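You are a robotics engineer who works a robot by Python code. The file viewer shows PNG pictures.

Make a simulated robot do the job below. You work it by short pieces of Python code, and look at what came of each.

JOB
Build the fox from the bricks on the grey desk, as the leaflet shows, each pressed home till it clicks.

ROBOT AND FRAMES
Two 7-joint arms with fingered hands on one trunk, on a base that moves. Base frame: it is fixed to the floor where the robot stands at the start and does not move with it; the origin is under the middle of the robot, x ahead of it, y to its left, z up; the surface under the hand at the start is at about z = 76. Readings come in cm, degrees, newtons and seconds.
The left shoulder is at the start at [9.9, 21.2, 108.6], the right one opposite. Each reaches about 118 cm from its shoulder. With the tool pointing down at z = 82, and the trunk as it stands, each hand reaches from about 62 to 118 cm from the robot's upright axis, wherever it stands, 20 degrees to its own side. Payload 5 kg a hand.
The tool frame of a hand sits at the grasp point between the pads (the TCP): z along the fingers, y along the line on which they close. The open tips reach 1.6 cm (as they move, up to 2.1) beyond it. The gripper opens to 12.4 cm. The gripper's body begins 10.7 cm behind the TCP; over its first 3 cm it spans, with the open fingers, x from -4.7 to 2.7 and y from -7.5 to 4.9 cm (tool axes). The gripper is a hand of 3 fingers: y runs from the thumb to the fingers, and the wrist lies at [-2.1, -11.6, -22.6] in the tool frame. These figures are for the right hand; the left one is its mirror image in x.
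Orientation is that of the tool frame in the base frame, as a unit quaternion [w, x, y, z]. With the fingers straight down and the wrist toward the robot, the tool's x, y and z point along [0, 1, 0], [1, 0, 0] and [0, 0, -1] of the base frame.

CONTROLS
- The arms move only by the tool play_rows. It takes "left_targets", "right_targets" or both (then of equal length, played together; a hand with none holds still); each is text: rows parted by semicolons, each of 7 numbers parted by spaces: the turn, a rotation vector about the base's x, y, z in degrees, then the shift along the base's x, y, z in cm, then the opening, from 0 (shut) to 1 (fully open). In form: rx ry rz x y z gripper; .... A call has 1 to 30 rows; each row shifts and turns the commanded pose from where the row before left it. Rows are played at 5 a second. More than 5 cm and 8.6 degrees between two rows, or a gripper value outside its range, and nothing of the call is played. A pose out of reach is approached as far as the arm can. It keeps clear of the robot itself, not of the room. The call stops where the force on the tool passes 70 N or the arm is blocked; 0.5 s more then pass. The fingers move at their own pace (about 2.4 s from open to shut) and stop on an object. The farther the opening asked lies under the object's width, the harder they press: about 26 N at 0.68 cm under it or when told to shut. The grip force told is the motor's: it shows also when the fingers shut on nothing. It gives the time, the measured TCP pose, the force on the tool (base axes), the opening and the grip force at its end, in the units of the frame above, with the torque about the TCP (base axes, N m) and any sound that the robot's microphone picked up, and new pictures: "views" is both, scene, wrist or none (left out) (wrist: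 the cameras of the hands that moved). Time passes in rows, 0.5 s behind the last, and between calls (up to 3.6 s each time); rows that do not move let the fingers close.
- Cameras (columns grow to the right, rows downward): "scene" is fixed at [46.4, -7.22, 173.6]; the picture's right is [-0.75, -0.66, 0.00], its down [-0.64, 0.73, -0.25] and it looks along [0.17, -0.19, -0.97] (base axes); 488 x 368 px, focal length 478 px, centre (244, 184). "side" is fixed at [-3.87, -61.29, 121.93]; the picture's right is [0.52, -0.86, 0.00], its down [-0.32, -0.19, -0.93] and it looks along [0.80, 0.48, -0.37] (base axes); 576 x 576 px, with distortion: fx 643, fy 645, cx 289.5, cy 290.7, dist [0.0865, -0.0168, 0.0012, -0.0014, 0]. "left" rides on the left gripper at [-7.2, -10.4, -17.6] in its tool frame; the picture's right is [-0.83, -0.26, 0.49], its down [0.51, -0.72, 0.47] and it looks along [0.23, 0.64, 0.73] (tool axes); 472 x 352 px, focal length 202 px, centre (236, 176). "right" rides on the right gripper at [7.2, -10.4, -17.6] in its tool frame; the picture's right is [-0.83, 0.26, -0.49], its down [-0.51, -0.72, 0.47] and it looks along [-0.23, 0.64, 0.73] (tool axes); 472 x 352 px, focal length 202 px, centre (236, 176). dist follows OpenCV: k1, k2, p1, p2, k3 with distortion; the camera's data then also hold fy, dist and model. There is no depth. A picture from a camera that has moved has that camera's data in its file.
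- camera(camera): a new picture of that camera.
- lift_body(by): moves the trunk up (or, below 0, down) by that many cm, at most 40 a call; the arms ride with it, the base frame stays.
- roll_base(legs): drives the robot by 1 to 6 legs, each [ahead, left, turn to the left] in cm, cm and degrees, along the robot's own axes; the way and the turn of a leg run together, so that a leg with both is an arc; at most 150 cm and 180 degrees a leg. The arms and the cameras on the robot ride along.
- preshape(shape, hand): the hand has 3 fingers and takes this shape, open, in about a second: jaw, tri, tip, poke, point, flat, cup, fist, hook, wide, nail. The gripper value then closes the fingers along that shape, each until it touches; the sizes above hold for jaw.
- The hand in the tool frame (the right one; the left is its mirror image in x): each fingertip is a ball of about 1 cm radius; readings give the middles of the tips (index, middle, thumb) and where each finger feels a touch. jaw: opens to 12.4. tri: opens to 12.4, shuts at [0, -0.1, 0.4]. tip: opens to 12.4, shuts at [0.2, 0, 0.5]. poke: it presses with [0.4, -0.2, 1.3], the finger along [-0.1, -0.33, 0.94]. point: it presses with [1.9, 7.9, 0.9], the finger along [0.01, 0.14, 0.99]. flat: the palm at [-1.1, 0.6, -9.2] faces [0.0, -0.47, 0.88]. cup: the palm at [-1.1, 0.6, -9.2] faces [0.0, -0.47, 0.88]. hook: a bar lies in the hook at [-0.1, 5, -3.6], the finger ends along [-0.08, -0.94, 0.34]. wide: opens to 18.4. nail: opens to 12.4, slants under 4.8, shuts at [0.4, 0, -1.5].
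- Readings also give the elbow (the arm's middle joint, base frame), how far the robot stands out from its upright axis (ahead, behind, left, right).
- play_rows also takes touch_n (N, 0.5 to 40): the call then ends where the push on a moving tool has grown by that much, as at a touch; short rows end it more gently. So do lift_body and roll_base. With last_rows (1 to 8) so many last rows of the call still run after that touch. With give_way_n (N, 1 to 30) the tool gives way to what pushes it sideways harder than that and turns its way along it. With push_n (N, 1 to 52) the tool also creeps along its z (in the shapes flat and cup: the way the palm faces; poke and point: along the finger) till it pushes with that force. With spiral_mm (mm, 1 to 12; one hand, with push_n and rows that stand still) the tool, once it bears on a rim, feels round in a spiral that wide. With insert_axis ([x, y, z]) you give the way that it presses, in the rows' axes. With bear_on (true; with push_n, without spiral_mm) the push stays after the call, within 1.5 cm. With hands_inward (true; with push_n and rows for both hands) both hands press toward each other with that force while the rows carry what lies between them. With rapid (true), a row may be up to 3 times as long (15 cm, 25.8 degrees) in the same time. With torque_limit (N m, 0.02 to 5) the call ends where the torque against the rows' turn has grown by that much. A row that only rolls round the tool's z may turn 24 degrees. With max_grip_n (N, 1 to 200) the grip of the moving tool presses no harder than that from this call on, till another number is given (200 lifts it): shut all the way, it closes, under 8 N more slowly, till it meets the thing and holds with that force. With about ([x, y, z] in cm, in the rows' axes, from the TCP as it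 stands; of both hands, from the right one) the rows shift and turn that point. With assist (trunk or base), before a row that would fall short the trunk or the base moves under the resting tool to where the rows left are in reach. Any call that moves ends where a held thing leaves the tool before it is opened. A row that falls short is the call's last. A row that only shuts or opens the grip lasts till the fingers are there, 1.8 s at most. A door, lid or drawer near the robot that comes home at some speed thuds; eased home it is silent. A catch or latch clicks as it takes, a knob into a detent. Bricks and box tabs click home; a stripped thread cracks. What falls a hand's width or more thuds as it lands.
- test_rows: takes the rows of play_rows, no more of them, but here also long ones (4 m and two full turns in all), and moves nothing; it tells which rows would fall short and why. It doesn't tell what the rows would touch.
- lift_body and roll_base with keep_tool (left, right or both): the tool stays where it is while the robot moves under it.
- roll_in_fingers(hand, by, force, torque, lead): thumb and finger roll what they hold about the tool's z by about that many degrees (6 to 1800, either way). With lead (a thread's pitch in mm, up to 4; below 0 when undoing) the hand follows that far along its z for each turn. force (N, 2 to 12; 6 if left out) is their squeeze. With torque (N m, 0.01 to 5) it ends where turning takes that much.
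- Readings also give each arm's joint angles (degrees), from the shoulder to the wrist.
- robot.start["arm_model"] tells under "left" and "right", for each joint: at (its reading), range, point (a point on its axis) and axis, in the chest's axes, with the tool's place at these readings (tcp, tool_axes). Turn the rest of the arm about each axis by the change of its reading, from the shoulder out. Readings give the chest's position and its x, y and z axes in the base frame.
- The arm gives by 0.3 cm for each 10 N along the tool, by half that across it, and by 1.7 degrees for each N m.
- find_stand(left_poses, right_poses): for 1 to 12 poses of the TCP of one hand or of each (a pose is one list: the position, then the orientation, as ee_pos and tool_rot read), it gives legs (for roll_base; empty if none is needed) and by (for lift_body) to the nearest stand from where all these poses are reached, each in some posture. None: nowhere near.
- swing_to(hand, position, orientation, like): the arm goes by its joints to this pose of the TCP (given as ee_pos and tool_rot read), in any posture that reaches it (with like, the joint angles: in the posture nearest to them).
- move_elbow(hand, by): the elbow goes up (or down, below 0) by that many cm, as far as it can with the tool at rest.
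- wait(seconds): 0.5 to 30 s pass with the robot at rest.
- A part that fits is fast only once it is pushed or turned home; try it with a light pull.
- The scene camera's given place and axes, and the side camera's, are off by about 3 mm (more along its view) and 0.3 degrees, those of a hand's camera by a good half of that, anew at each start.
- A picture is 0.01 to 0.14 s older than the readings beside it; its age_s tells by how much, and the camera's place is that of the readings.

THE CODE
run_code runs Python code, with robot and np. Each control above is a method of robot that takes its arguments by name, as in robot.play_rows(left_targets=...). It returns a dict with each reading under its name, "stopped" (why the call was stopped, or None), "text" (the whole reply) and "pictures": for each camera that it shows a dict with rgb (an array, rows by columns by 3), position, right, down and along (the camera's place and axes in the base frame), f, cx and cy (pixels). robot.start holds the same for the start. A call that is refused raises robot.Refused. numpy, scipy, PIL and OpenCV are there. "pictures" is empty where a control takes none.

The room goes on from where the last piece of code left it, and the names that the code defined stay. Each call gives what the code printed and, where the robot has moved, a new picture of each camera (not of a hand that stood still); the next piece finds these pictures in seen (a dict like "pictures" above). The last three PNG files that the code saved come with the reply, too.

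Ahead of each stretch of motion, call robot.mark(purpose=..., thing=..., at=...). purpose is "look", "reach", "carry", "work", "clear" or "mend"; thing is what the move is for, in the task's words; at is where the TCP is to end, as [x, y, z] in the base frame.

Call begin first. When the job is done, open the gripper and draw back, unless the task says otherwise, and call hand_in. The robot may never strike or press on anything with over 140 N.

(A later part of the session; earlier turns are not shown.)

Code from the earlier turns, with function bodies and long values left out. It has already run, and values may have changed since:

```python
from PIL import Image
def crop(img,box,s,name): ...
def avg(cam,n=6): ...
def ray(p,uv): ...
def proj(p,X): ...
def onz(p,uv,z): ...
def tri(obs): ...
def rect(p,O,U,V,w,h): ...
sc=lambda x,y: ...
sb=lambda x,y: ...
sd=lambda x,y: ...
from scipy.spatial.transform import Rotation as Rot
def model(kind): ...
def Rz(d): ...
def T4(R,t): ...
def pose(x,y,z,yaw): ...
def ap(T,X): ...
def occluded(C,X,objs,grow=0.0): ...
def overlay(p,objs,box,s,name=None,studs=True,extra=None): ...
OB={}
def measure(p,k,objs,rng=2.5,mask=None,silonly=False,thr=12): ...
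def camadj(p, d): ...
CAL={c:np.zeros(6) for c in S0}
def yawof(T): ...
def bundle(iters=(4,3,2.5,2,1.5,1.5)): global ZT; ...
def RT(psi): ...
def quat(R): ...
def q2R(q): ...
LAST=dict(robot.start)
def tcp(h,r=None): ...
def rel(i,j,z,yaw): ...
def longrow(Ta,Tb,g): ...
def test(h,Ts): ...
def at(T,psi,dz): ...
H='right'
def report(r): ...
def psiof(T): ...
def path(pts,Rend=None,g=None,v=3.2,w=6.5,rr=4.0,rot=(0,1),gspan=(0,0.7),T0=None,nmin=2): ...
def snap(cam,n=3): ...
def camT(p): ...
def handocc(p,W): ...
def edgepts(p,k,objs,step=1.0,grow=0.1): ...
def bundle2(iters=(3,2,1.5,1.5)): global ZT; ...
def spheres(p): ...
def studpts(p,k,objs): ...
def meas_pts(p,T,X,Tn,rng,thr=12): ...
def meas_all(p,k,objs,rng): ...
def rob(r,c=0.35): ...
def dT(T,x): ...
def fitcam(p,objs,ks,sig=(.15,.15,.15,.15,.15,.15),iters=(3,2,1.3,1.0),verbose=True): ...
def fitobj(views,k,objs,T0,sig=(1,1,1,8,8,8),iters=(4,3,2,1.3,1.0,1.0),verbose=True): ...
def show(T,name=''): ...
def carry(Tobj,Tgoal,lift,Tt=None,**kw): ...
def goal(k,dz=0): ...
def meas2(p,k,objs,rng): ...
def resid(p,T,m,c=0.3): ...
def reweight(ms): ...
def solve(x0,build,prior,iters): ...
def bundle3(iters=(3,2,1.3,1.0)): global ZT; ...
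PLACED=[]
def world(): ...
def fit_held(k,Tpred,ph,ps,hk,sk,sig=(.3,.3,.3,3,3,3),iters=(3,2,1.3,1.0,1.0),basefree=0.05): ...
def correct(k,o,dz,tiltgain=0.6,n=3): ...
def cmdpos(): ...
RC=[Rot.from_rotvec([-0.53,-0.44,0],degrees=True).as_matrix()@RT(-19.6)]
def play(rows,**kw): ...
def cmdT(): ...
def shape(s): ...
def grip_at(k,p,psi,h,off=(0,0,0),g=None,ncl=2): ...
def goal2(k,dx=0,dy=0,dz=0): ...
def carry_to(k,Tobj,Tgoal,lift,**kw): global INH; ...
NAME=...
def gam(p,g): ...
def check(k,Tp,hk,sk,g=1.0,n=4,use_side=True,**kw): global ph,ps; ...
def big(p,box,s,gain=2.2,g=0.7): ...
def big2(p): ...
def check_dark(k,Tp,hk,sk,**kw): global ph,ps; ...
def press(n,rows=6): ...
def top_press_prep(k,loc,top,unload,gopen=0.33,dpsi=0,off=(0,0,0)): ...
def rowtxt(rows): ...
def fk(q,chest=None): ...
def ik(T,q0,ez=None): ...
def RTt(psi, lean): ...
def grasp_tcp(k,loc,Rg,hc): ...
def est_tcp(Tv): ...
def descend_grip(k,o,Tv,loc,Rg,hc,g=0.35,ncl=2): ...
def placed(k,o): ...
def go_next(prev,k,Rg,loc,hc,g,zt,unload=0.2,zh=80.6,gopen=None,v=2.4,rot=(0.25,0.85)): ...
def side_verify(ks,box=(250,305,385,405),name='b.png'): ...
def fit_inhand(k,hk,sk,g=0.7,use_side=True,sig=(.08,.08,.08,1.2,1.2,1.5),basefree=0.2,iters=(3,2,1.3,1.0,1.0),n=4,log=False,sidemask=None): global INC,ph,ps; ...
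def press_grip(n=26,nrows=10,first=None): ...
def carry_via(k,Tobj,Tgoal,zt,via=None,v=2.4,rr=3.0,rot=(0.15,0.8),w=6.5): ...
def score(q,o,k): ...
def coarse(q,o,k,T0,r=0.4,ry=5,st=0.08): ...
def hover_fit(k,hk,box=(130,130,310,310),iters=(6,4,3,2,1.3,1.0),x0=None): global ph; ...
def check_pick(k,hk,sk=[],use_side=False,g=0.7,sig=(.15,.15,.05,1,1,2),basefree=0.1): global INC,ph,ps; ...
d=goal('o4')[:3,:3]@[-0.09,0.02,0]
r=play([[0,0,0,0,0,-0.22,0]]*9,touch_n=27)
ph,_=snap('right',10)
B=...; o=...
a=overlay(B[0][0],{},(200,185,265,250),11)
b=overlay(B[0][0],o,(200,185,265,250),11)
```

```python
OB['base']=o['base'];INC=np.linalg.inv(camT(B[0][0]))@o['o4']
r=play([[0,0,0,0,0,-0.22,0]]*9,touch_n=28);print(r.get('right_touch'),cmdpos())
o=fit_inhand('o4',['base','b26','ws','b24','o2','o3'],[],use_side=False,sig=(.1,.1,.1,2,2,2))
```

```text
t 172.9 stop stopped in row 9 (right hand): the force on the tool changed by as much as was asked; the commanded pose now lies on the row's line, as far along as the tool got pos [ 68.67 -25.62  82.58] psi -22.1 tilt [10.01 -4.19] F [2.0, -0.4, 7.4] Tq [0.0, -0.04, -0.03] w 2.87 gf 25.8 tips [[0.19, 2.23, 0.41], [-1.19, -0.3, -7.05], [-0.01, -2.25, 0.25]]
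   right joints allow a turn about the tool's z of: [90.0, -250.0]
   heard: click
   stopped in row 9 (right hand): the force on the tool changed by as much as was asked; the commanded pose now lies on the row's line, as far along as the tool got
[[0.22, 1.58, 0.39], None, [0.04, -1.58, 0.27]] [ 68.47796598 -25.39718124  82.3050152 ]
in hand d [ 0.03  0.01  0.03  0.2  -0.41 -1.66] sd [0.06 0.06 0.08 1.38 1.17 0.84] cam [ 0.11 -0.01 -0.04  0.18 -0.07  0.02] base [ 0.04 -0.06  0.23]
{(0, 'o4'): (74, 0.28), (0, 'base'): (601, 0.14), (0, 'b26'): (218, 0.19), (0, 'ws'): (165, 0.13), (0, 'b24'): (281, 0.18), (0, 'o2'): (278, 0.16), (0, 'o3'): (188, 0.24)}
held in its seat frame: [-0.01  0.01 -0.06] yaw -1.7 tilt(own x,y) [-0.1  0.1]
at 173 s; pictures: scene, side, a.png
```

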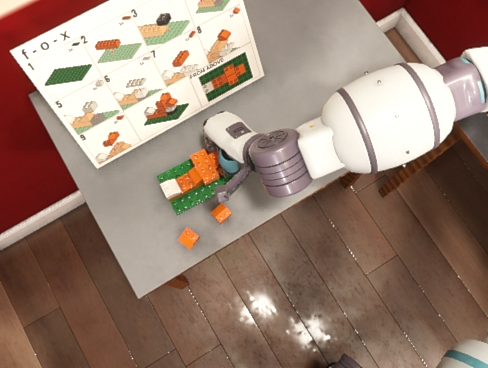

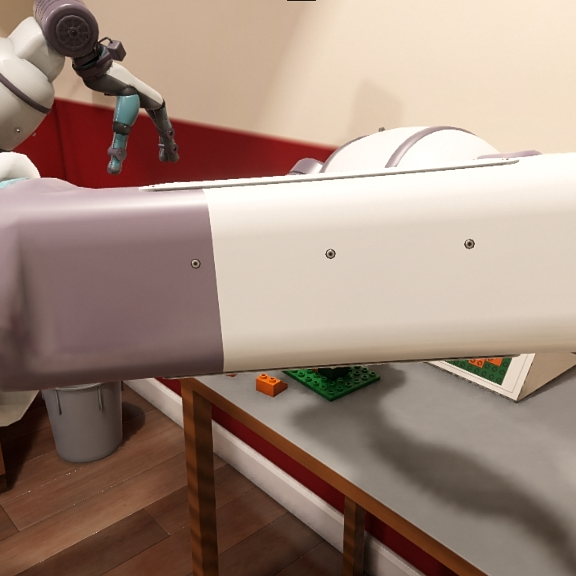

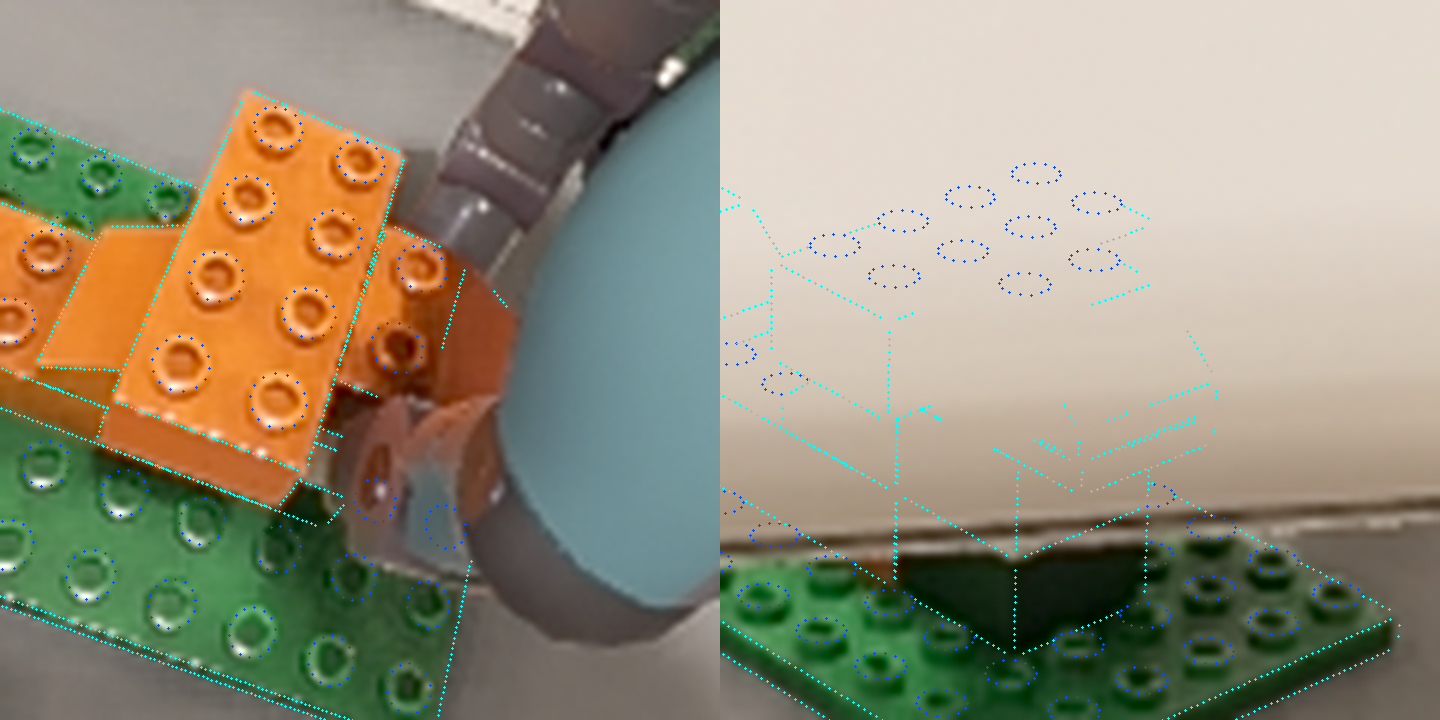

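```python
placed('o4',o)
RC[0]=Rot.from_rotvec([9.9,-3.9,0],degrees=True).as_matrix()@RT(-22)
Rg=RT(yawof(OB['o2'])-90)
r=go_next('o4','o2',Rg,(-0.3,0),1.6,0.37,86.6,gopen=0.34,unload=0.33,zh=80.8,v=2.4,rot=(0.25,0.8))
o,Tv=hover_fit('o2',['base','b26','ws'],box=(130,100,400,352),iters=(3,2,1.3,1.0))
side_verify(['b26','blk','o1','ws','wb','wp','b24','o4'])
```

```text
every row is in reach 15
t 174.4 stop None pos [ 68.52 -25.46  82.67] psi -22.1 tilt [ 9.69 -3.71] F [-0.4, -0.1, -0.2] Tq [-0.04, -0.03, 0.03] w 4.42 gf 0.1 tips [[0.08, 3.05, 0.48], [-1.2, -0.39, -5.94], [0.03, -3.21, 0.31]]
   right joints allow a turn about the tool's z of: [90.0, -250.0]
t 177.7 stop None pos [ 63.3  -10.25  80.82] psi 5.2 tilt [-0.01  0.16] F [-0.7, 0.0, 0.3] Tq [0.01, -0.02, 0.01] w 4.55 gf 0.1 tips [[0.09, 3.27, 0.52], [-1.26, -0.33, -5.72], [-0.03, -3.3, 0.22]]
   right joints allow a turn about the tool's z of: [70.0, -180.0]
[-40.1, 131.1, 66.4, 133.3, 49.2, -70.1, 89.7] [43.08, -55.06, 115.5]
camera-derived tcp [ 63.12 -10.25  80.85]
[ 0.02  0.05 -0.39  0.06  0.04 -0.02 -0.02  0.02 -0.03 -0.   -0.01 -1.5 ] {(0, 'o2'): (129, 0.15), (0, 'base'): (79, 0.15), (0, 'b26'): (3, 0.18), (0, 'ws'): (3, 0.07)}
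vision tcp [ 63.1  -10.33  80.88]
base [-0.12  0.03 -0.28] heights over the seat {'b26': -0.05, 'blk': -0.03, 'o1': 0.04, 'ws': -0.04, 'wb': -0.01, 'wp': 0.03, 'b24': -0.01, 'o4': 0.01}
at 178 s; pictures: scene, right, side, a.png, b.png
```

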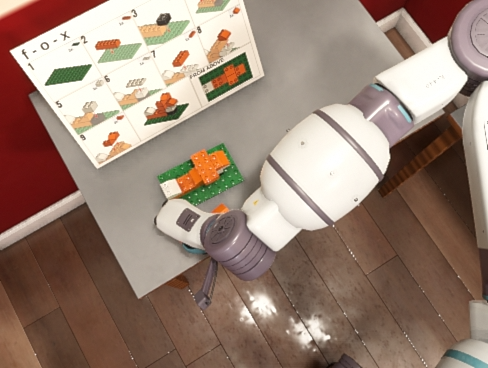

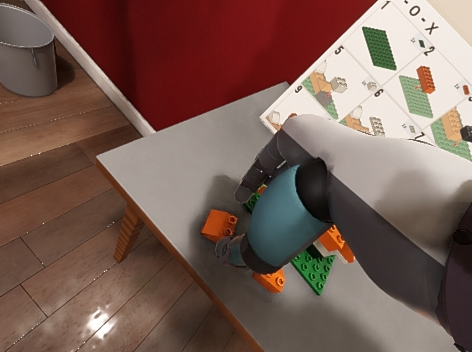

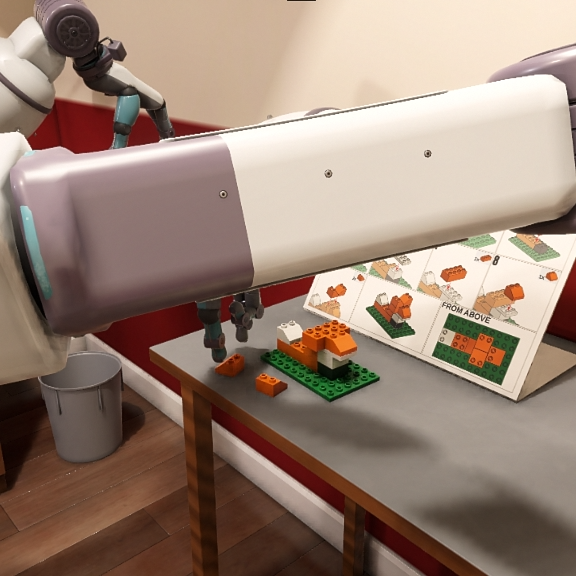

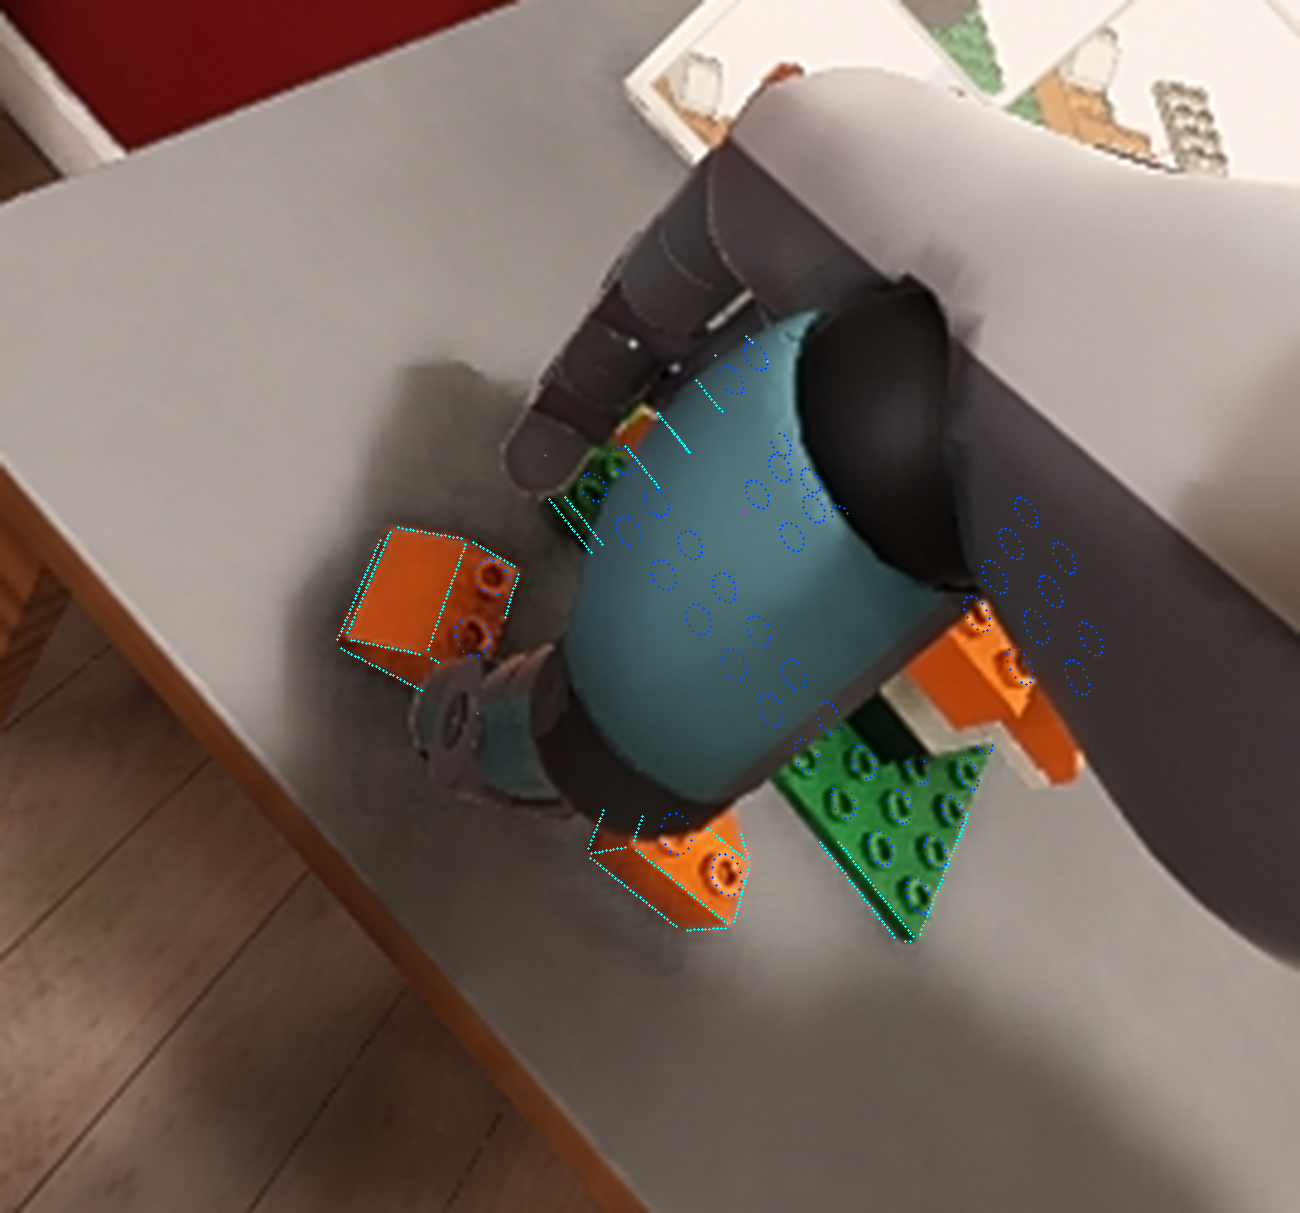

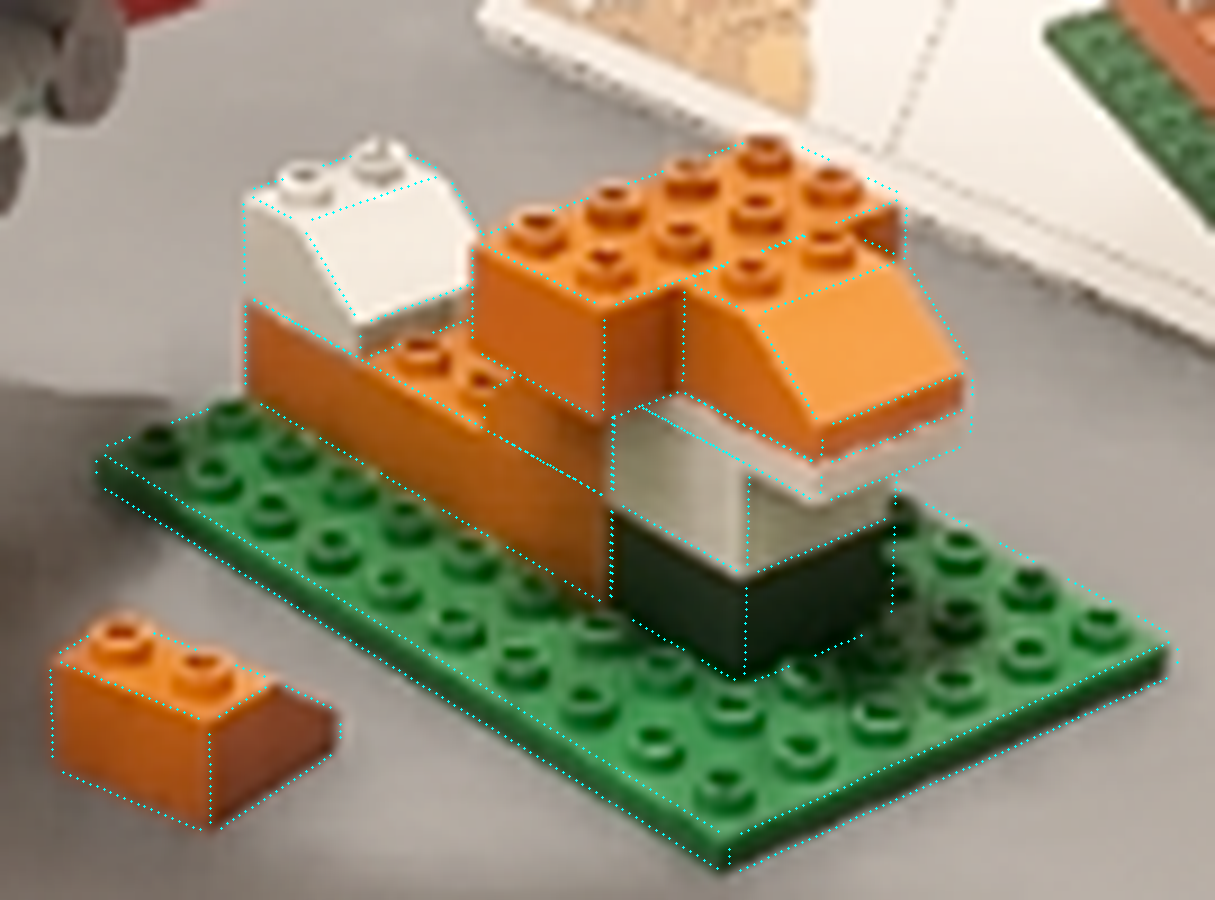

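```python
OB['base']=dT(OB['base'],np.array([-0.1,0.03,0,0,0,-0.28]))
for a in PLACED:OB[a]=goal(a)
RC[0]=tcp(H)[:3,:3].copy()
r=descend_grip('o2',o,Tv,(-0.3,0),Rg,1.62,g=0.35)
o=check_pick('o2',['base','o3'],['base','b26'],use_side=True)
```

```text
down by [ 0.16  0.08 -2.87]
every row is in reach
t 180.3 stop None pos [ 63.46 -10.06  77.86] psi 5.2 tilt [-0.01  0.16] F [0.5, 0.8, -0.7] Tq [0.0, -0.01, 0.0] w 2.83 gf 25.8 tips [[0.21, 2.21, 0.37], [-1.22, -0.5, -6.31], [0.01, -2.36, 0.28]]
   right joints allow a turn about the tool's z of: [60.0, -180.0]
[[0.2, 1.59, 0.38], None, [0.03, -1.58, 0.29]]
held d [0. 0. 0. 0. 0. 0.] sd [0.3 0.3 0.3 3.  3.  3. ] cam [ 0.12  0.03 -0.07 -0.04  0.05 -0.02] base [-0.02 -0.01  0.29]
{(0, 'base'): (89, 0.07), (0, 'o3'): (103, 0.13)}
coarse [-0.08 -0.24  2.  ] 6.69
held d [-0.02  0.01  0.03 -0.11  0.15  0.1 ] sd [0.04 0.04 0.03 0.82 0.78 0.58] cam [ 0.02 -0.    0.03 -0.03 -0.04  0.05] base [-0.01  0.02 -0.2 ]
{(0, 'o2'): (83, 0.14), (0, 'base'): (88, 0.08), (0, 'o3'): (106, 0.12), (1, 'o2'): (56, 0.19), (1, 'base'): (558, 0.14), (1, 'b26'): (95, 0.19)}
held in its seat frame: [11.69 -9.6  -6.98] yaw -62.9 tilt(own x,y) [0.2 0.1]
world [63.5  -9.84 76.05] yaw 96.9 tilt(own x,y) [0.2 0.1]
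moved by [-0.07 -0.22  0.06] yaw 2.1 tilt(own x,y) [0.2 0.1]
at 180 s; pictures: scene, right, side, a.png
```

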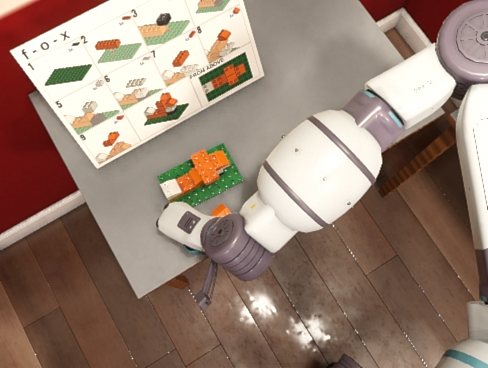

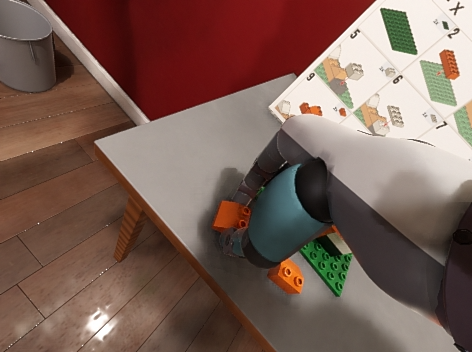

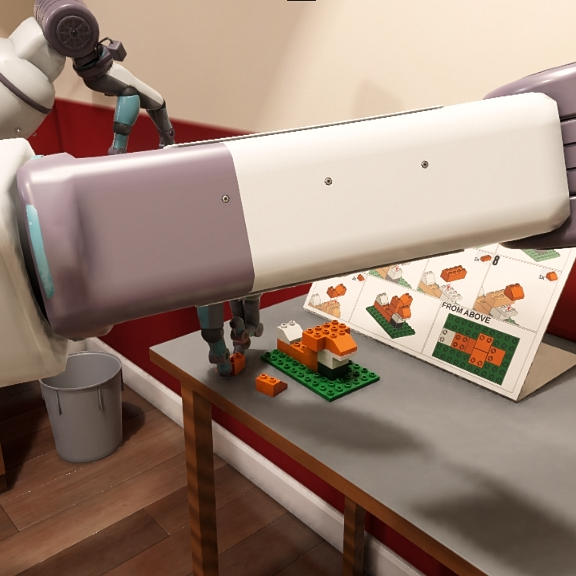

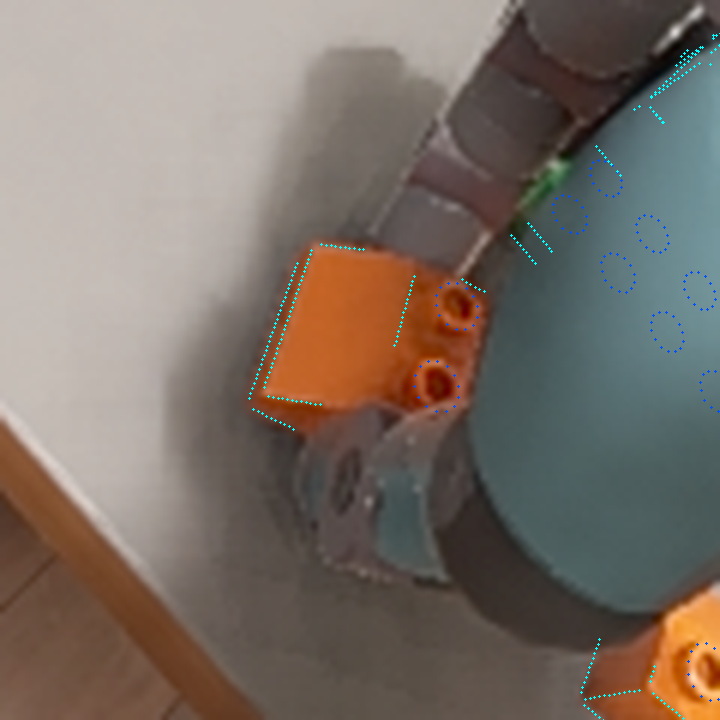

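```python
r=carry_via('o2',o['o2'],goal('o2',0.85),87.2,v=2.2,rot=(0.2,0.85))
o=fit_inhand('o2',['base','b26','ws','b24','o4','o3'],[],use_side=False)
```

```text
every row is in reach 21
t 184.7 stop None pos [ 71.41 -23.09  85.69] psi 68.4 tilt [ 0.32 -0.18] F [1.1, -0.1, -1.0] Tq [0.0, 0.02, -0.02] w 2.66 gf 25.9 tips [[0.27, 2.11, 0.55], [-1.14, -0.29, -7.13], [0.01, -2.36, 0.28]]
   right joints allow a turn about the tool's z of: [180.0, -160.0]
[-39.5, 117.8, 70.3, 106.6, 114.8, -48.9, -34.3] [34.39, -61.84, 114.39]
in hand d [-0.07  0.02 -0.03 -0.05  0.11  0.46] sd [0.04 0.03 0.06 0.81 0.94 0.63] cam [ 0.1   0.18  0.18 -0.15  0.08 -0.1 ] base [-0.01 -0.01 -0.4 ]
{(0, 'o2'): (93, 0.13), (0, 'base'): (652, 0.25), (0, 'b26'): (85, 0.18), (0, 'ws'): (107, 0.17), (0, 'b24'): (168, 0.31), (0, 'o4'): (182, 0.23), (0, 'o3'): (159, 0.16)}
held in its seat frame: [ 0.06 -0.13  0.72] yaw 0.8 tilt(own x,y) [-0.3  0.1]
at 185 s; pictures: scene, right, side, a.png
```

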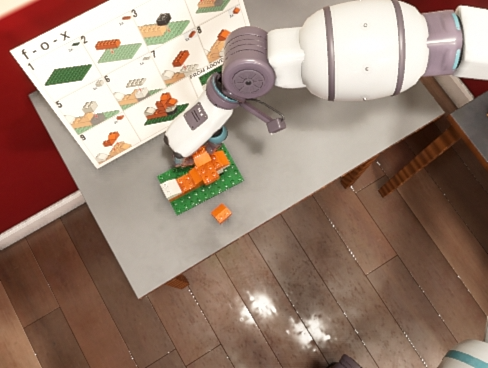

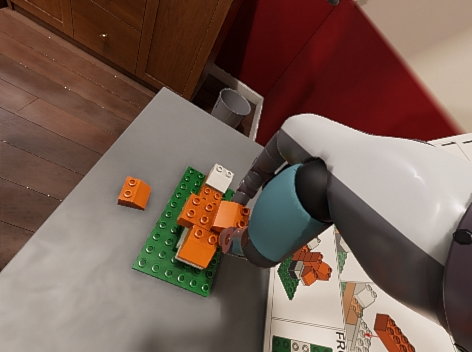

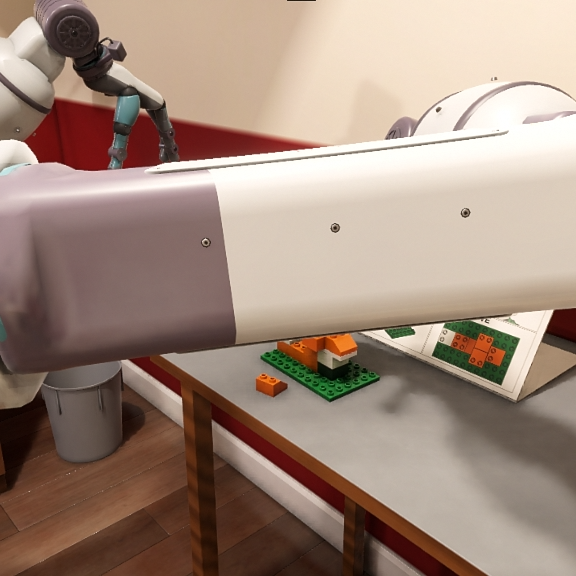

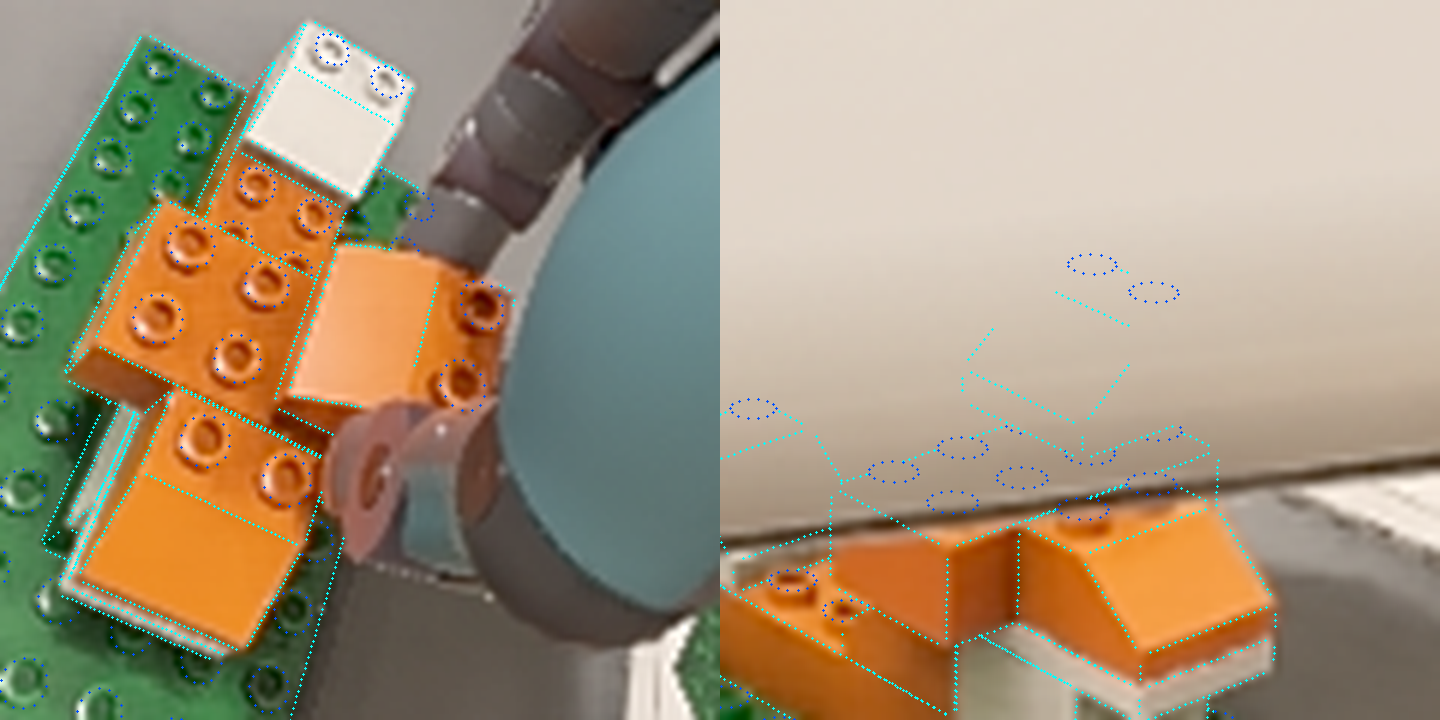

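```python
def fit_top(k,hk,g=0.7,sig=(.04,.04,.04,1,1,1),camsig=0.25,iters=(2,1.3,1.0,1.0),n=8,box=(160,160,280,280)):
    """hand camera only, placed relative to the model itself"""
    global ph,INC
    ph,_=snap('right',n);ph=gam(ph,g);sig=np.array(sig)
    def build(x):
        o=world();q=camadj(ph,CAL['right']+x[6:12]);o[k]=dT(camT(q)@INC,x[:6]);return [(q,o,[k]+hk)]
    x,sd,stat=solve(np.r_[np.zeros(6),X0],build,lambda x:np.r_[x[:6]/sig,x[6:9]/camsig,x[9:12]/0.4],iters);q,o,_=build(x)[0]
    print('in hand d',x[:6].round(2),'cam',x[6:12].round(2),'sd',sd[6:9].round(2));print(stat)
    show(np.linalg.inv(goal(k))@o[k],'held in its seat frame:');print('camera',q['position'].round(2),'tcp',tcp(H)[:3,3])
    INC=np.linalg.inv(camT(q))@o[k];overlay(q,o,box,9,'a.png');return o
X0=np.array([0.1,0.18,0.18,-0.15,0.08,-0.1])
o=fit_top('o2',['base','b26','ws','b24','o4','wp'])
o=fit_top('o2',['ws','b24','o4'])
```

```text
in hand d [-0.01  0.   -0.    0.06  0.28  0.1 ] cam [ 0.1   0.12  0.19 -0.28  0.07 -0.18] sd [0.04 0.03 0.02]
{(0, 'o2'): (95, 0.13), (0, 'base'): (656, 0.25), (0, 'b26'): (85, 0.18), (0, 'ws'): (107, 0.15), (0, 'b24'): (165, 0.32), (0, 'o4'): (189, 0.27), (0, 'wp'): (79, 0.35)}
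held in its seat frame: [ 0.07 -0.14  0.73] yaw 0.9 tilt(own x,y) [-0.2 -0.1]
camera [ 60.77 -29.97 102.92] tcp [ 71.41 -23.09  85.69]
in hand d [-0.    0.    0.    0.03  0.15  0.12] cam [-0.07  0.38  0.4   0.25  0.4  -0.31] sd [0.08 0.07 0.04]
{(0, 'o2'): (93, 0.13), (0, 'ws'): (126, 0.12), (0, 'b24'): (166, 0.25), (0, 'o4'): (208, 0.29)}
held in its seat frame: [ 0.01 -0.26  0.49] yaw 1.2 tilt(own x,y) [-0.7 -0.1]
camera [ 60.77 -30.08 102.55] tcp [ 71.41 -23.09  85.69]
at 185 s; pictures: a.png
```

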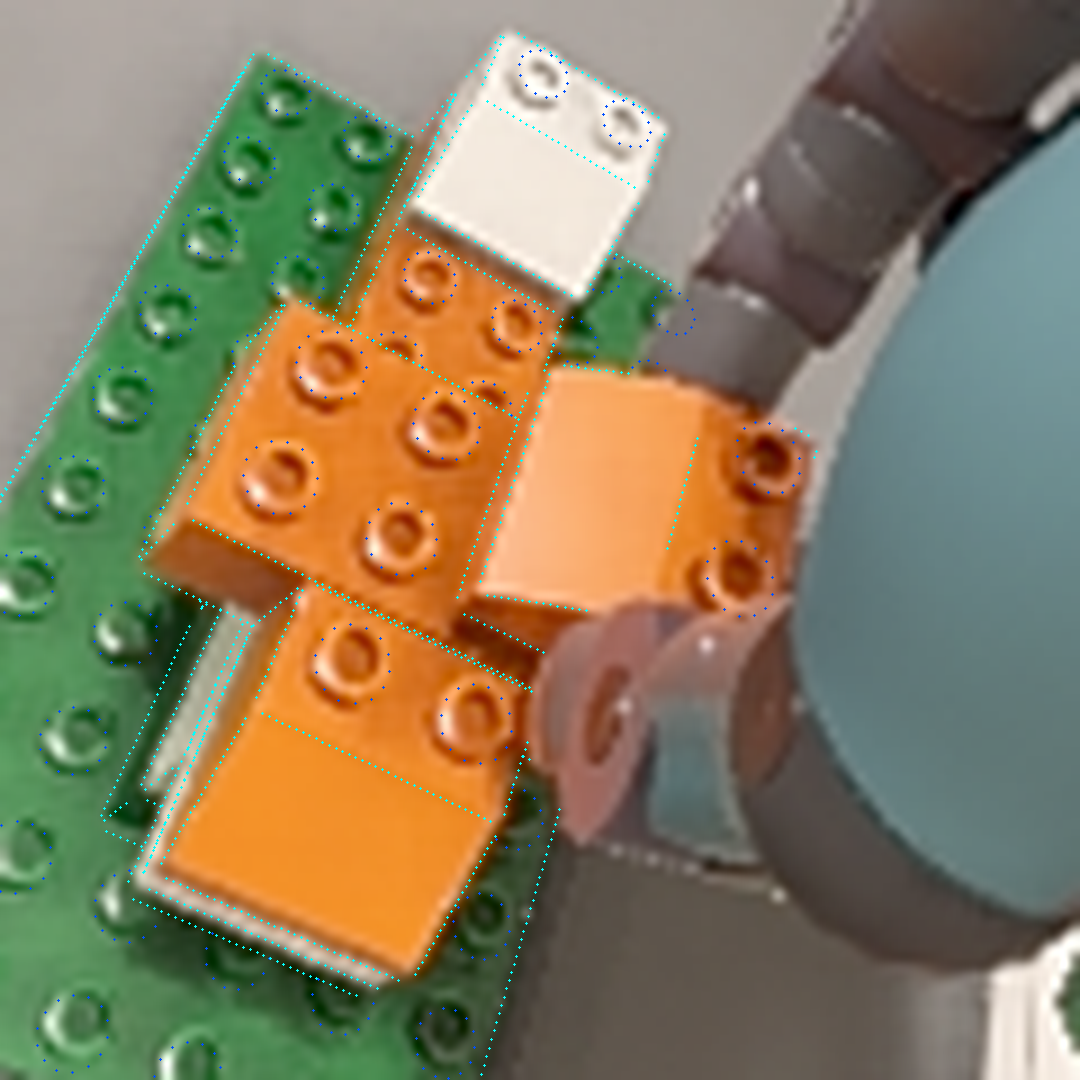

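```python
d=goal('o2')[:3,:3]@[-0.11,0.10,0]
robot.mark(purpose='work',thing=NAME['o2'],at=[float(v) for v in goal('o2')[:3,3]+[0,0,1.8]])
r=play([[0,0,-0.5,d[0]*.6,d[1]*.6,-0.15,0],[0,0,-0.4,d[0]*.4,d[1]*.4,-0.15,0]]+[[0,0,0,0,0,-0.1,0]]*6,touch_n=4);print(r.get('right_touch'),cmdpos())
X0=np.array([0.1,0.1,0.1,-0.15,0.08,-0.1])
o=fit_top('o2',['base','b26','ws','b24','o4','wp','o3'],iters=(3,2,1.3,1.0,1.0))
```

```text
t 186.6 stop stopped in row 7 (right hand): the force on the tool changed by as much as was asked; the commanded pose now lies on the row's line, as far along as the tool got pos [ 71.46 -23.18  85.25] psi 67.6 tilt [ 0.2  -0.16] F [0.2, 0.1, 0.6] Tq [0.01, -0.01, 0.0] w 2.62 gf 26.0 tips [[0.27, 2.11, 0.55], [-1.14, -0.29, -7.13], [0.01, -2.36, 0.28]]
   right joints allow a turn about the tool's z of: [180.0, -160.0]
   stopped in row 7 (right hand): the force on the tool changed by as much as was asked; the commanded pose now lies on the row's line, as far along as the tool got
[[0.22, 1.58, 0.53], None, [0.11, -1.59, 0.31]] [ 71.50917381 -23.25034383  85.30045717]
in hand d [-0.    0.   -0.    0.04  0.14 -0.14] cam [ 0.19 -0.02  0.11 -0.22  0.05 -0.09] sd [0.03 0.03 0.02]
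{(0, 'o2'): (76, 0.13), (0, 'base'): (648, 0.23), (0, 'b26'): (90, 0.21), (0, 'ws'): (121, 0.15), (0, 'b24'): (157, 0.26), (0, 'o4'): (184, 0.33), (0, 'wp'): (80, 0.36), (0, 'o3'): (160, 0.18)}
held in its seat frame: [-0.   -0.01  0.25] yaw 0.1 tilt(own x,y) [-0.1 -0.4]
camera [ 60.71 -29.96 102.45] tcp [ 71.46 -23.18  85.25]
at 187 s; pictures: scene, right, side, a.png
```

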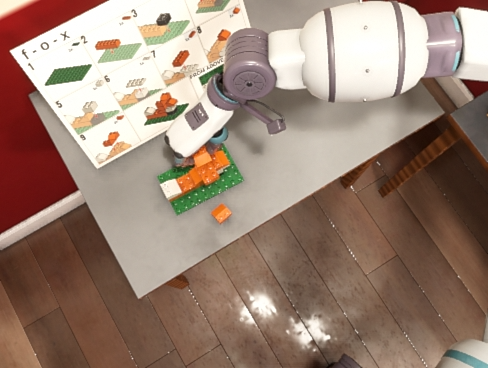

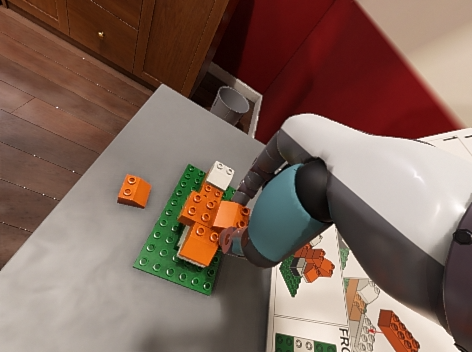

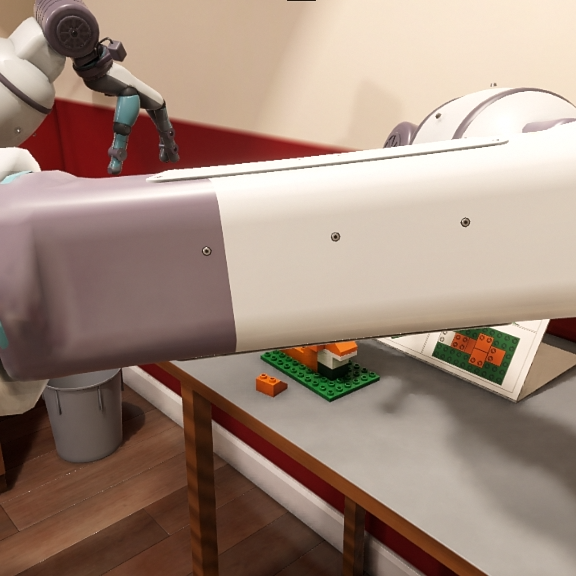

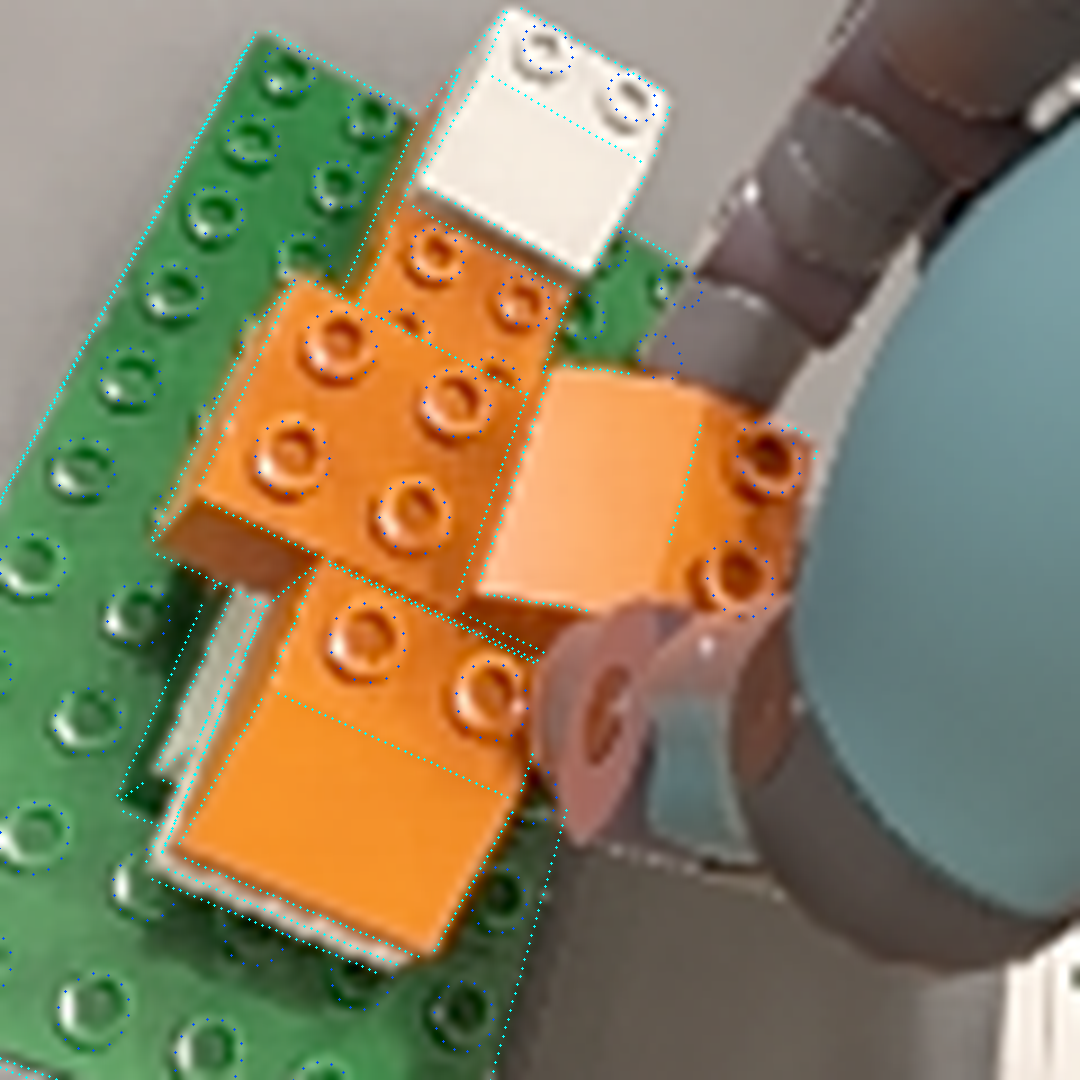

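```python
r=play([[0,0,0,0,0,-0.2,0]]*9,touch_n=28);print(r.get('right_touch'),cmdpos())
o=fit_inhand('o2',['base','b26','ws','b24','o4','wp','o3'],[],use_side=False,sig=(.1,.1,.1,2,2,2))
```

```text
t 189.4 stop stopped in row 9 (right hand): the force on the tool changed by as much as was asked; the commanded pose now lies on the row's line, as far along as the tool got pos [ 71.52 -23.21  85.21] psi 67.3 tilt [ 0.22 -0.63] F [1.7, -0.3, 6.2] Tq [0.08, -0.06, -0.05] w 2.62 gf 25.7 tips [[0.27, 2.11, 0.55], [-1.14, -0.29, -7.13], [0.01, -2.36, 0.28]]
   right joints allow a turn about the tool's z of: [180.0, -160.0]
   stopped in row 9 (right hand): the force on the tool changed by as much as was asked; the commanded pose now lies on the row's line, as far along as the tool got
[[0.22, 1.55, 0.49], None, [0.05, -1.62, 0.26]] [ 71.52824355 -23.24832099  84.79908461]
in hand d [ 0.04 -0.01  0.02  0.66  0.48  0.49] sd [0.05 0.04 0.08 1.11 1.24 0.69] cam [ 0.14  0.2   0.12 -0.04  0.13 -0.05] base [-0.01  0.01 -0.06]
{(0, 'o2'): (82, 0.13), (0, 'base'): (657, 0.24), (0, 'b26'): (94, 0.13), (0, 'ws'): (122, 0.14), (0, 'b24'): (170, 0.28), (0, 'o4'): (176, 0.24), (0, 'wp'): (72, 0.32), (0, 'o3'): (162, 0.14)}
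held in its seat frame: [-0.11 -0.05  0.2 ] yaw 0.4 tilt(own x,y) [-0.8 -0.6]
at 189 s; pictures: scene, side, a.png
```

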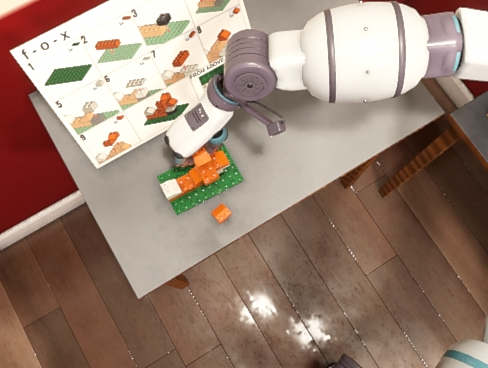

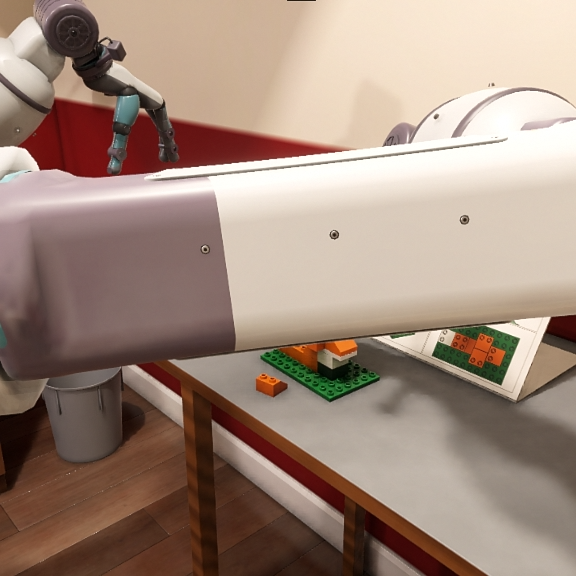

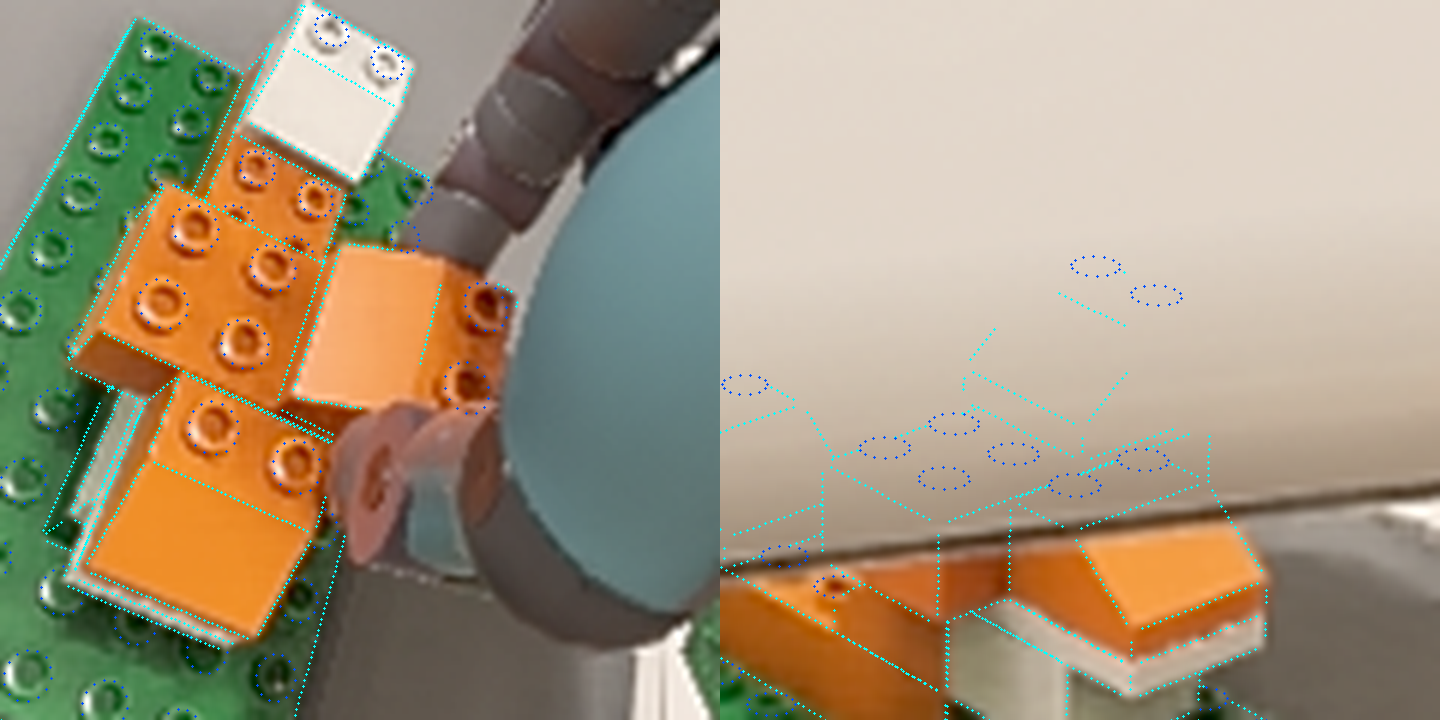

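```python
robot.mark(purpose='look',thing=NAME['o2'],at=[float(v) for v in tcp(H)[:3,3]])
r=play([[0,0,0,0,0,0.22,0]])
r=robot.move_elbow(hand='right',by=6);LAST.update({k:v for k,v in r.items() if k!='pictures'});report(r);print(r['right_elbow'])
o=fit_inhand('o2',['base','b26','ws','b24','o4','wp','o3'],['base','b26','blk','wb','wp','b24','o4','ws'],use_side=True,sig=(.15,.15,.15,2,2,2),n=8)
```

```text
t 189.7 stop None pos [ 71.49 -23.15  85.26] psi 67.3 tilt [ 0.25 -0.52] F [1.1, -0.3, 3.4] Tq [0.07, -0.02, 0.0] w 2.62 gf 26.1 tips [[0.27, 2.11, 0.55], [-1.14, -0.29, -7.13], [0.01, -2.36, 0.28]]
   right joints allow a turn about the tool's z of: [180.0, -160.0]
t 191.0 stop None pos [ 71.44 -23.15  85.25] psi 67.3 tilt [ 0.16 -0.38] F [0.4, 0.7, 4.4] Tq [0.06, -0.02, -0.01] w 2.61 gf 26.2 tips [[0.27, 2.11, 0.55], [-1.14, -0.29, -7.13], [0.01, -2.36, 0.28]]
[34.92, -60.92, 119.38]
in hand d [-0.11 -0.1   0.16 -0.54  0.62  0.41] sd [0.03 0.03 0.04 0.86 1.   0.62] cam [ 0.13  0.15  0.09  0.01  0.13 -0.12] base [0.01 0.02 0.23]
{(0, 'o2'): (84, 0.18), (0, 'base'): (663, 0.24), (0, 'b26'): (88, 0.13), (0, 'ws'): (122, 0.13), (0, 'b24'): (170, 0.21), (0, 'o4'): (169, 0.18), (0, 'wp'): (75, 0.23), (0, 'o3'): (161, 0.16), (1, 'o2'): (72, 0.17), (1, 'base'): (558, 0.13), (1, 'b26'): (95, 0.25), (1, 'blk'): (70, 0.13), (1, 'wb'): (61, 0.13), (1, 'wp'): (69, 0.14), (1, 'b24'): (124, 0.26), (1, 'o4'): (116, 0.13), (1, 'ws'): (78, 0.19)}
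held in its seat frame: [0.1  0.13 0.38] yaw 0.7 tilt(own x,y) [-0.  -1.2]
at 191 s; pictures: scene, side, a.png
```

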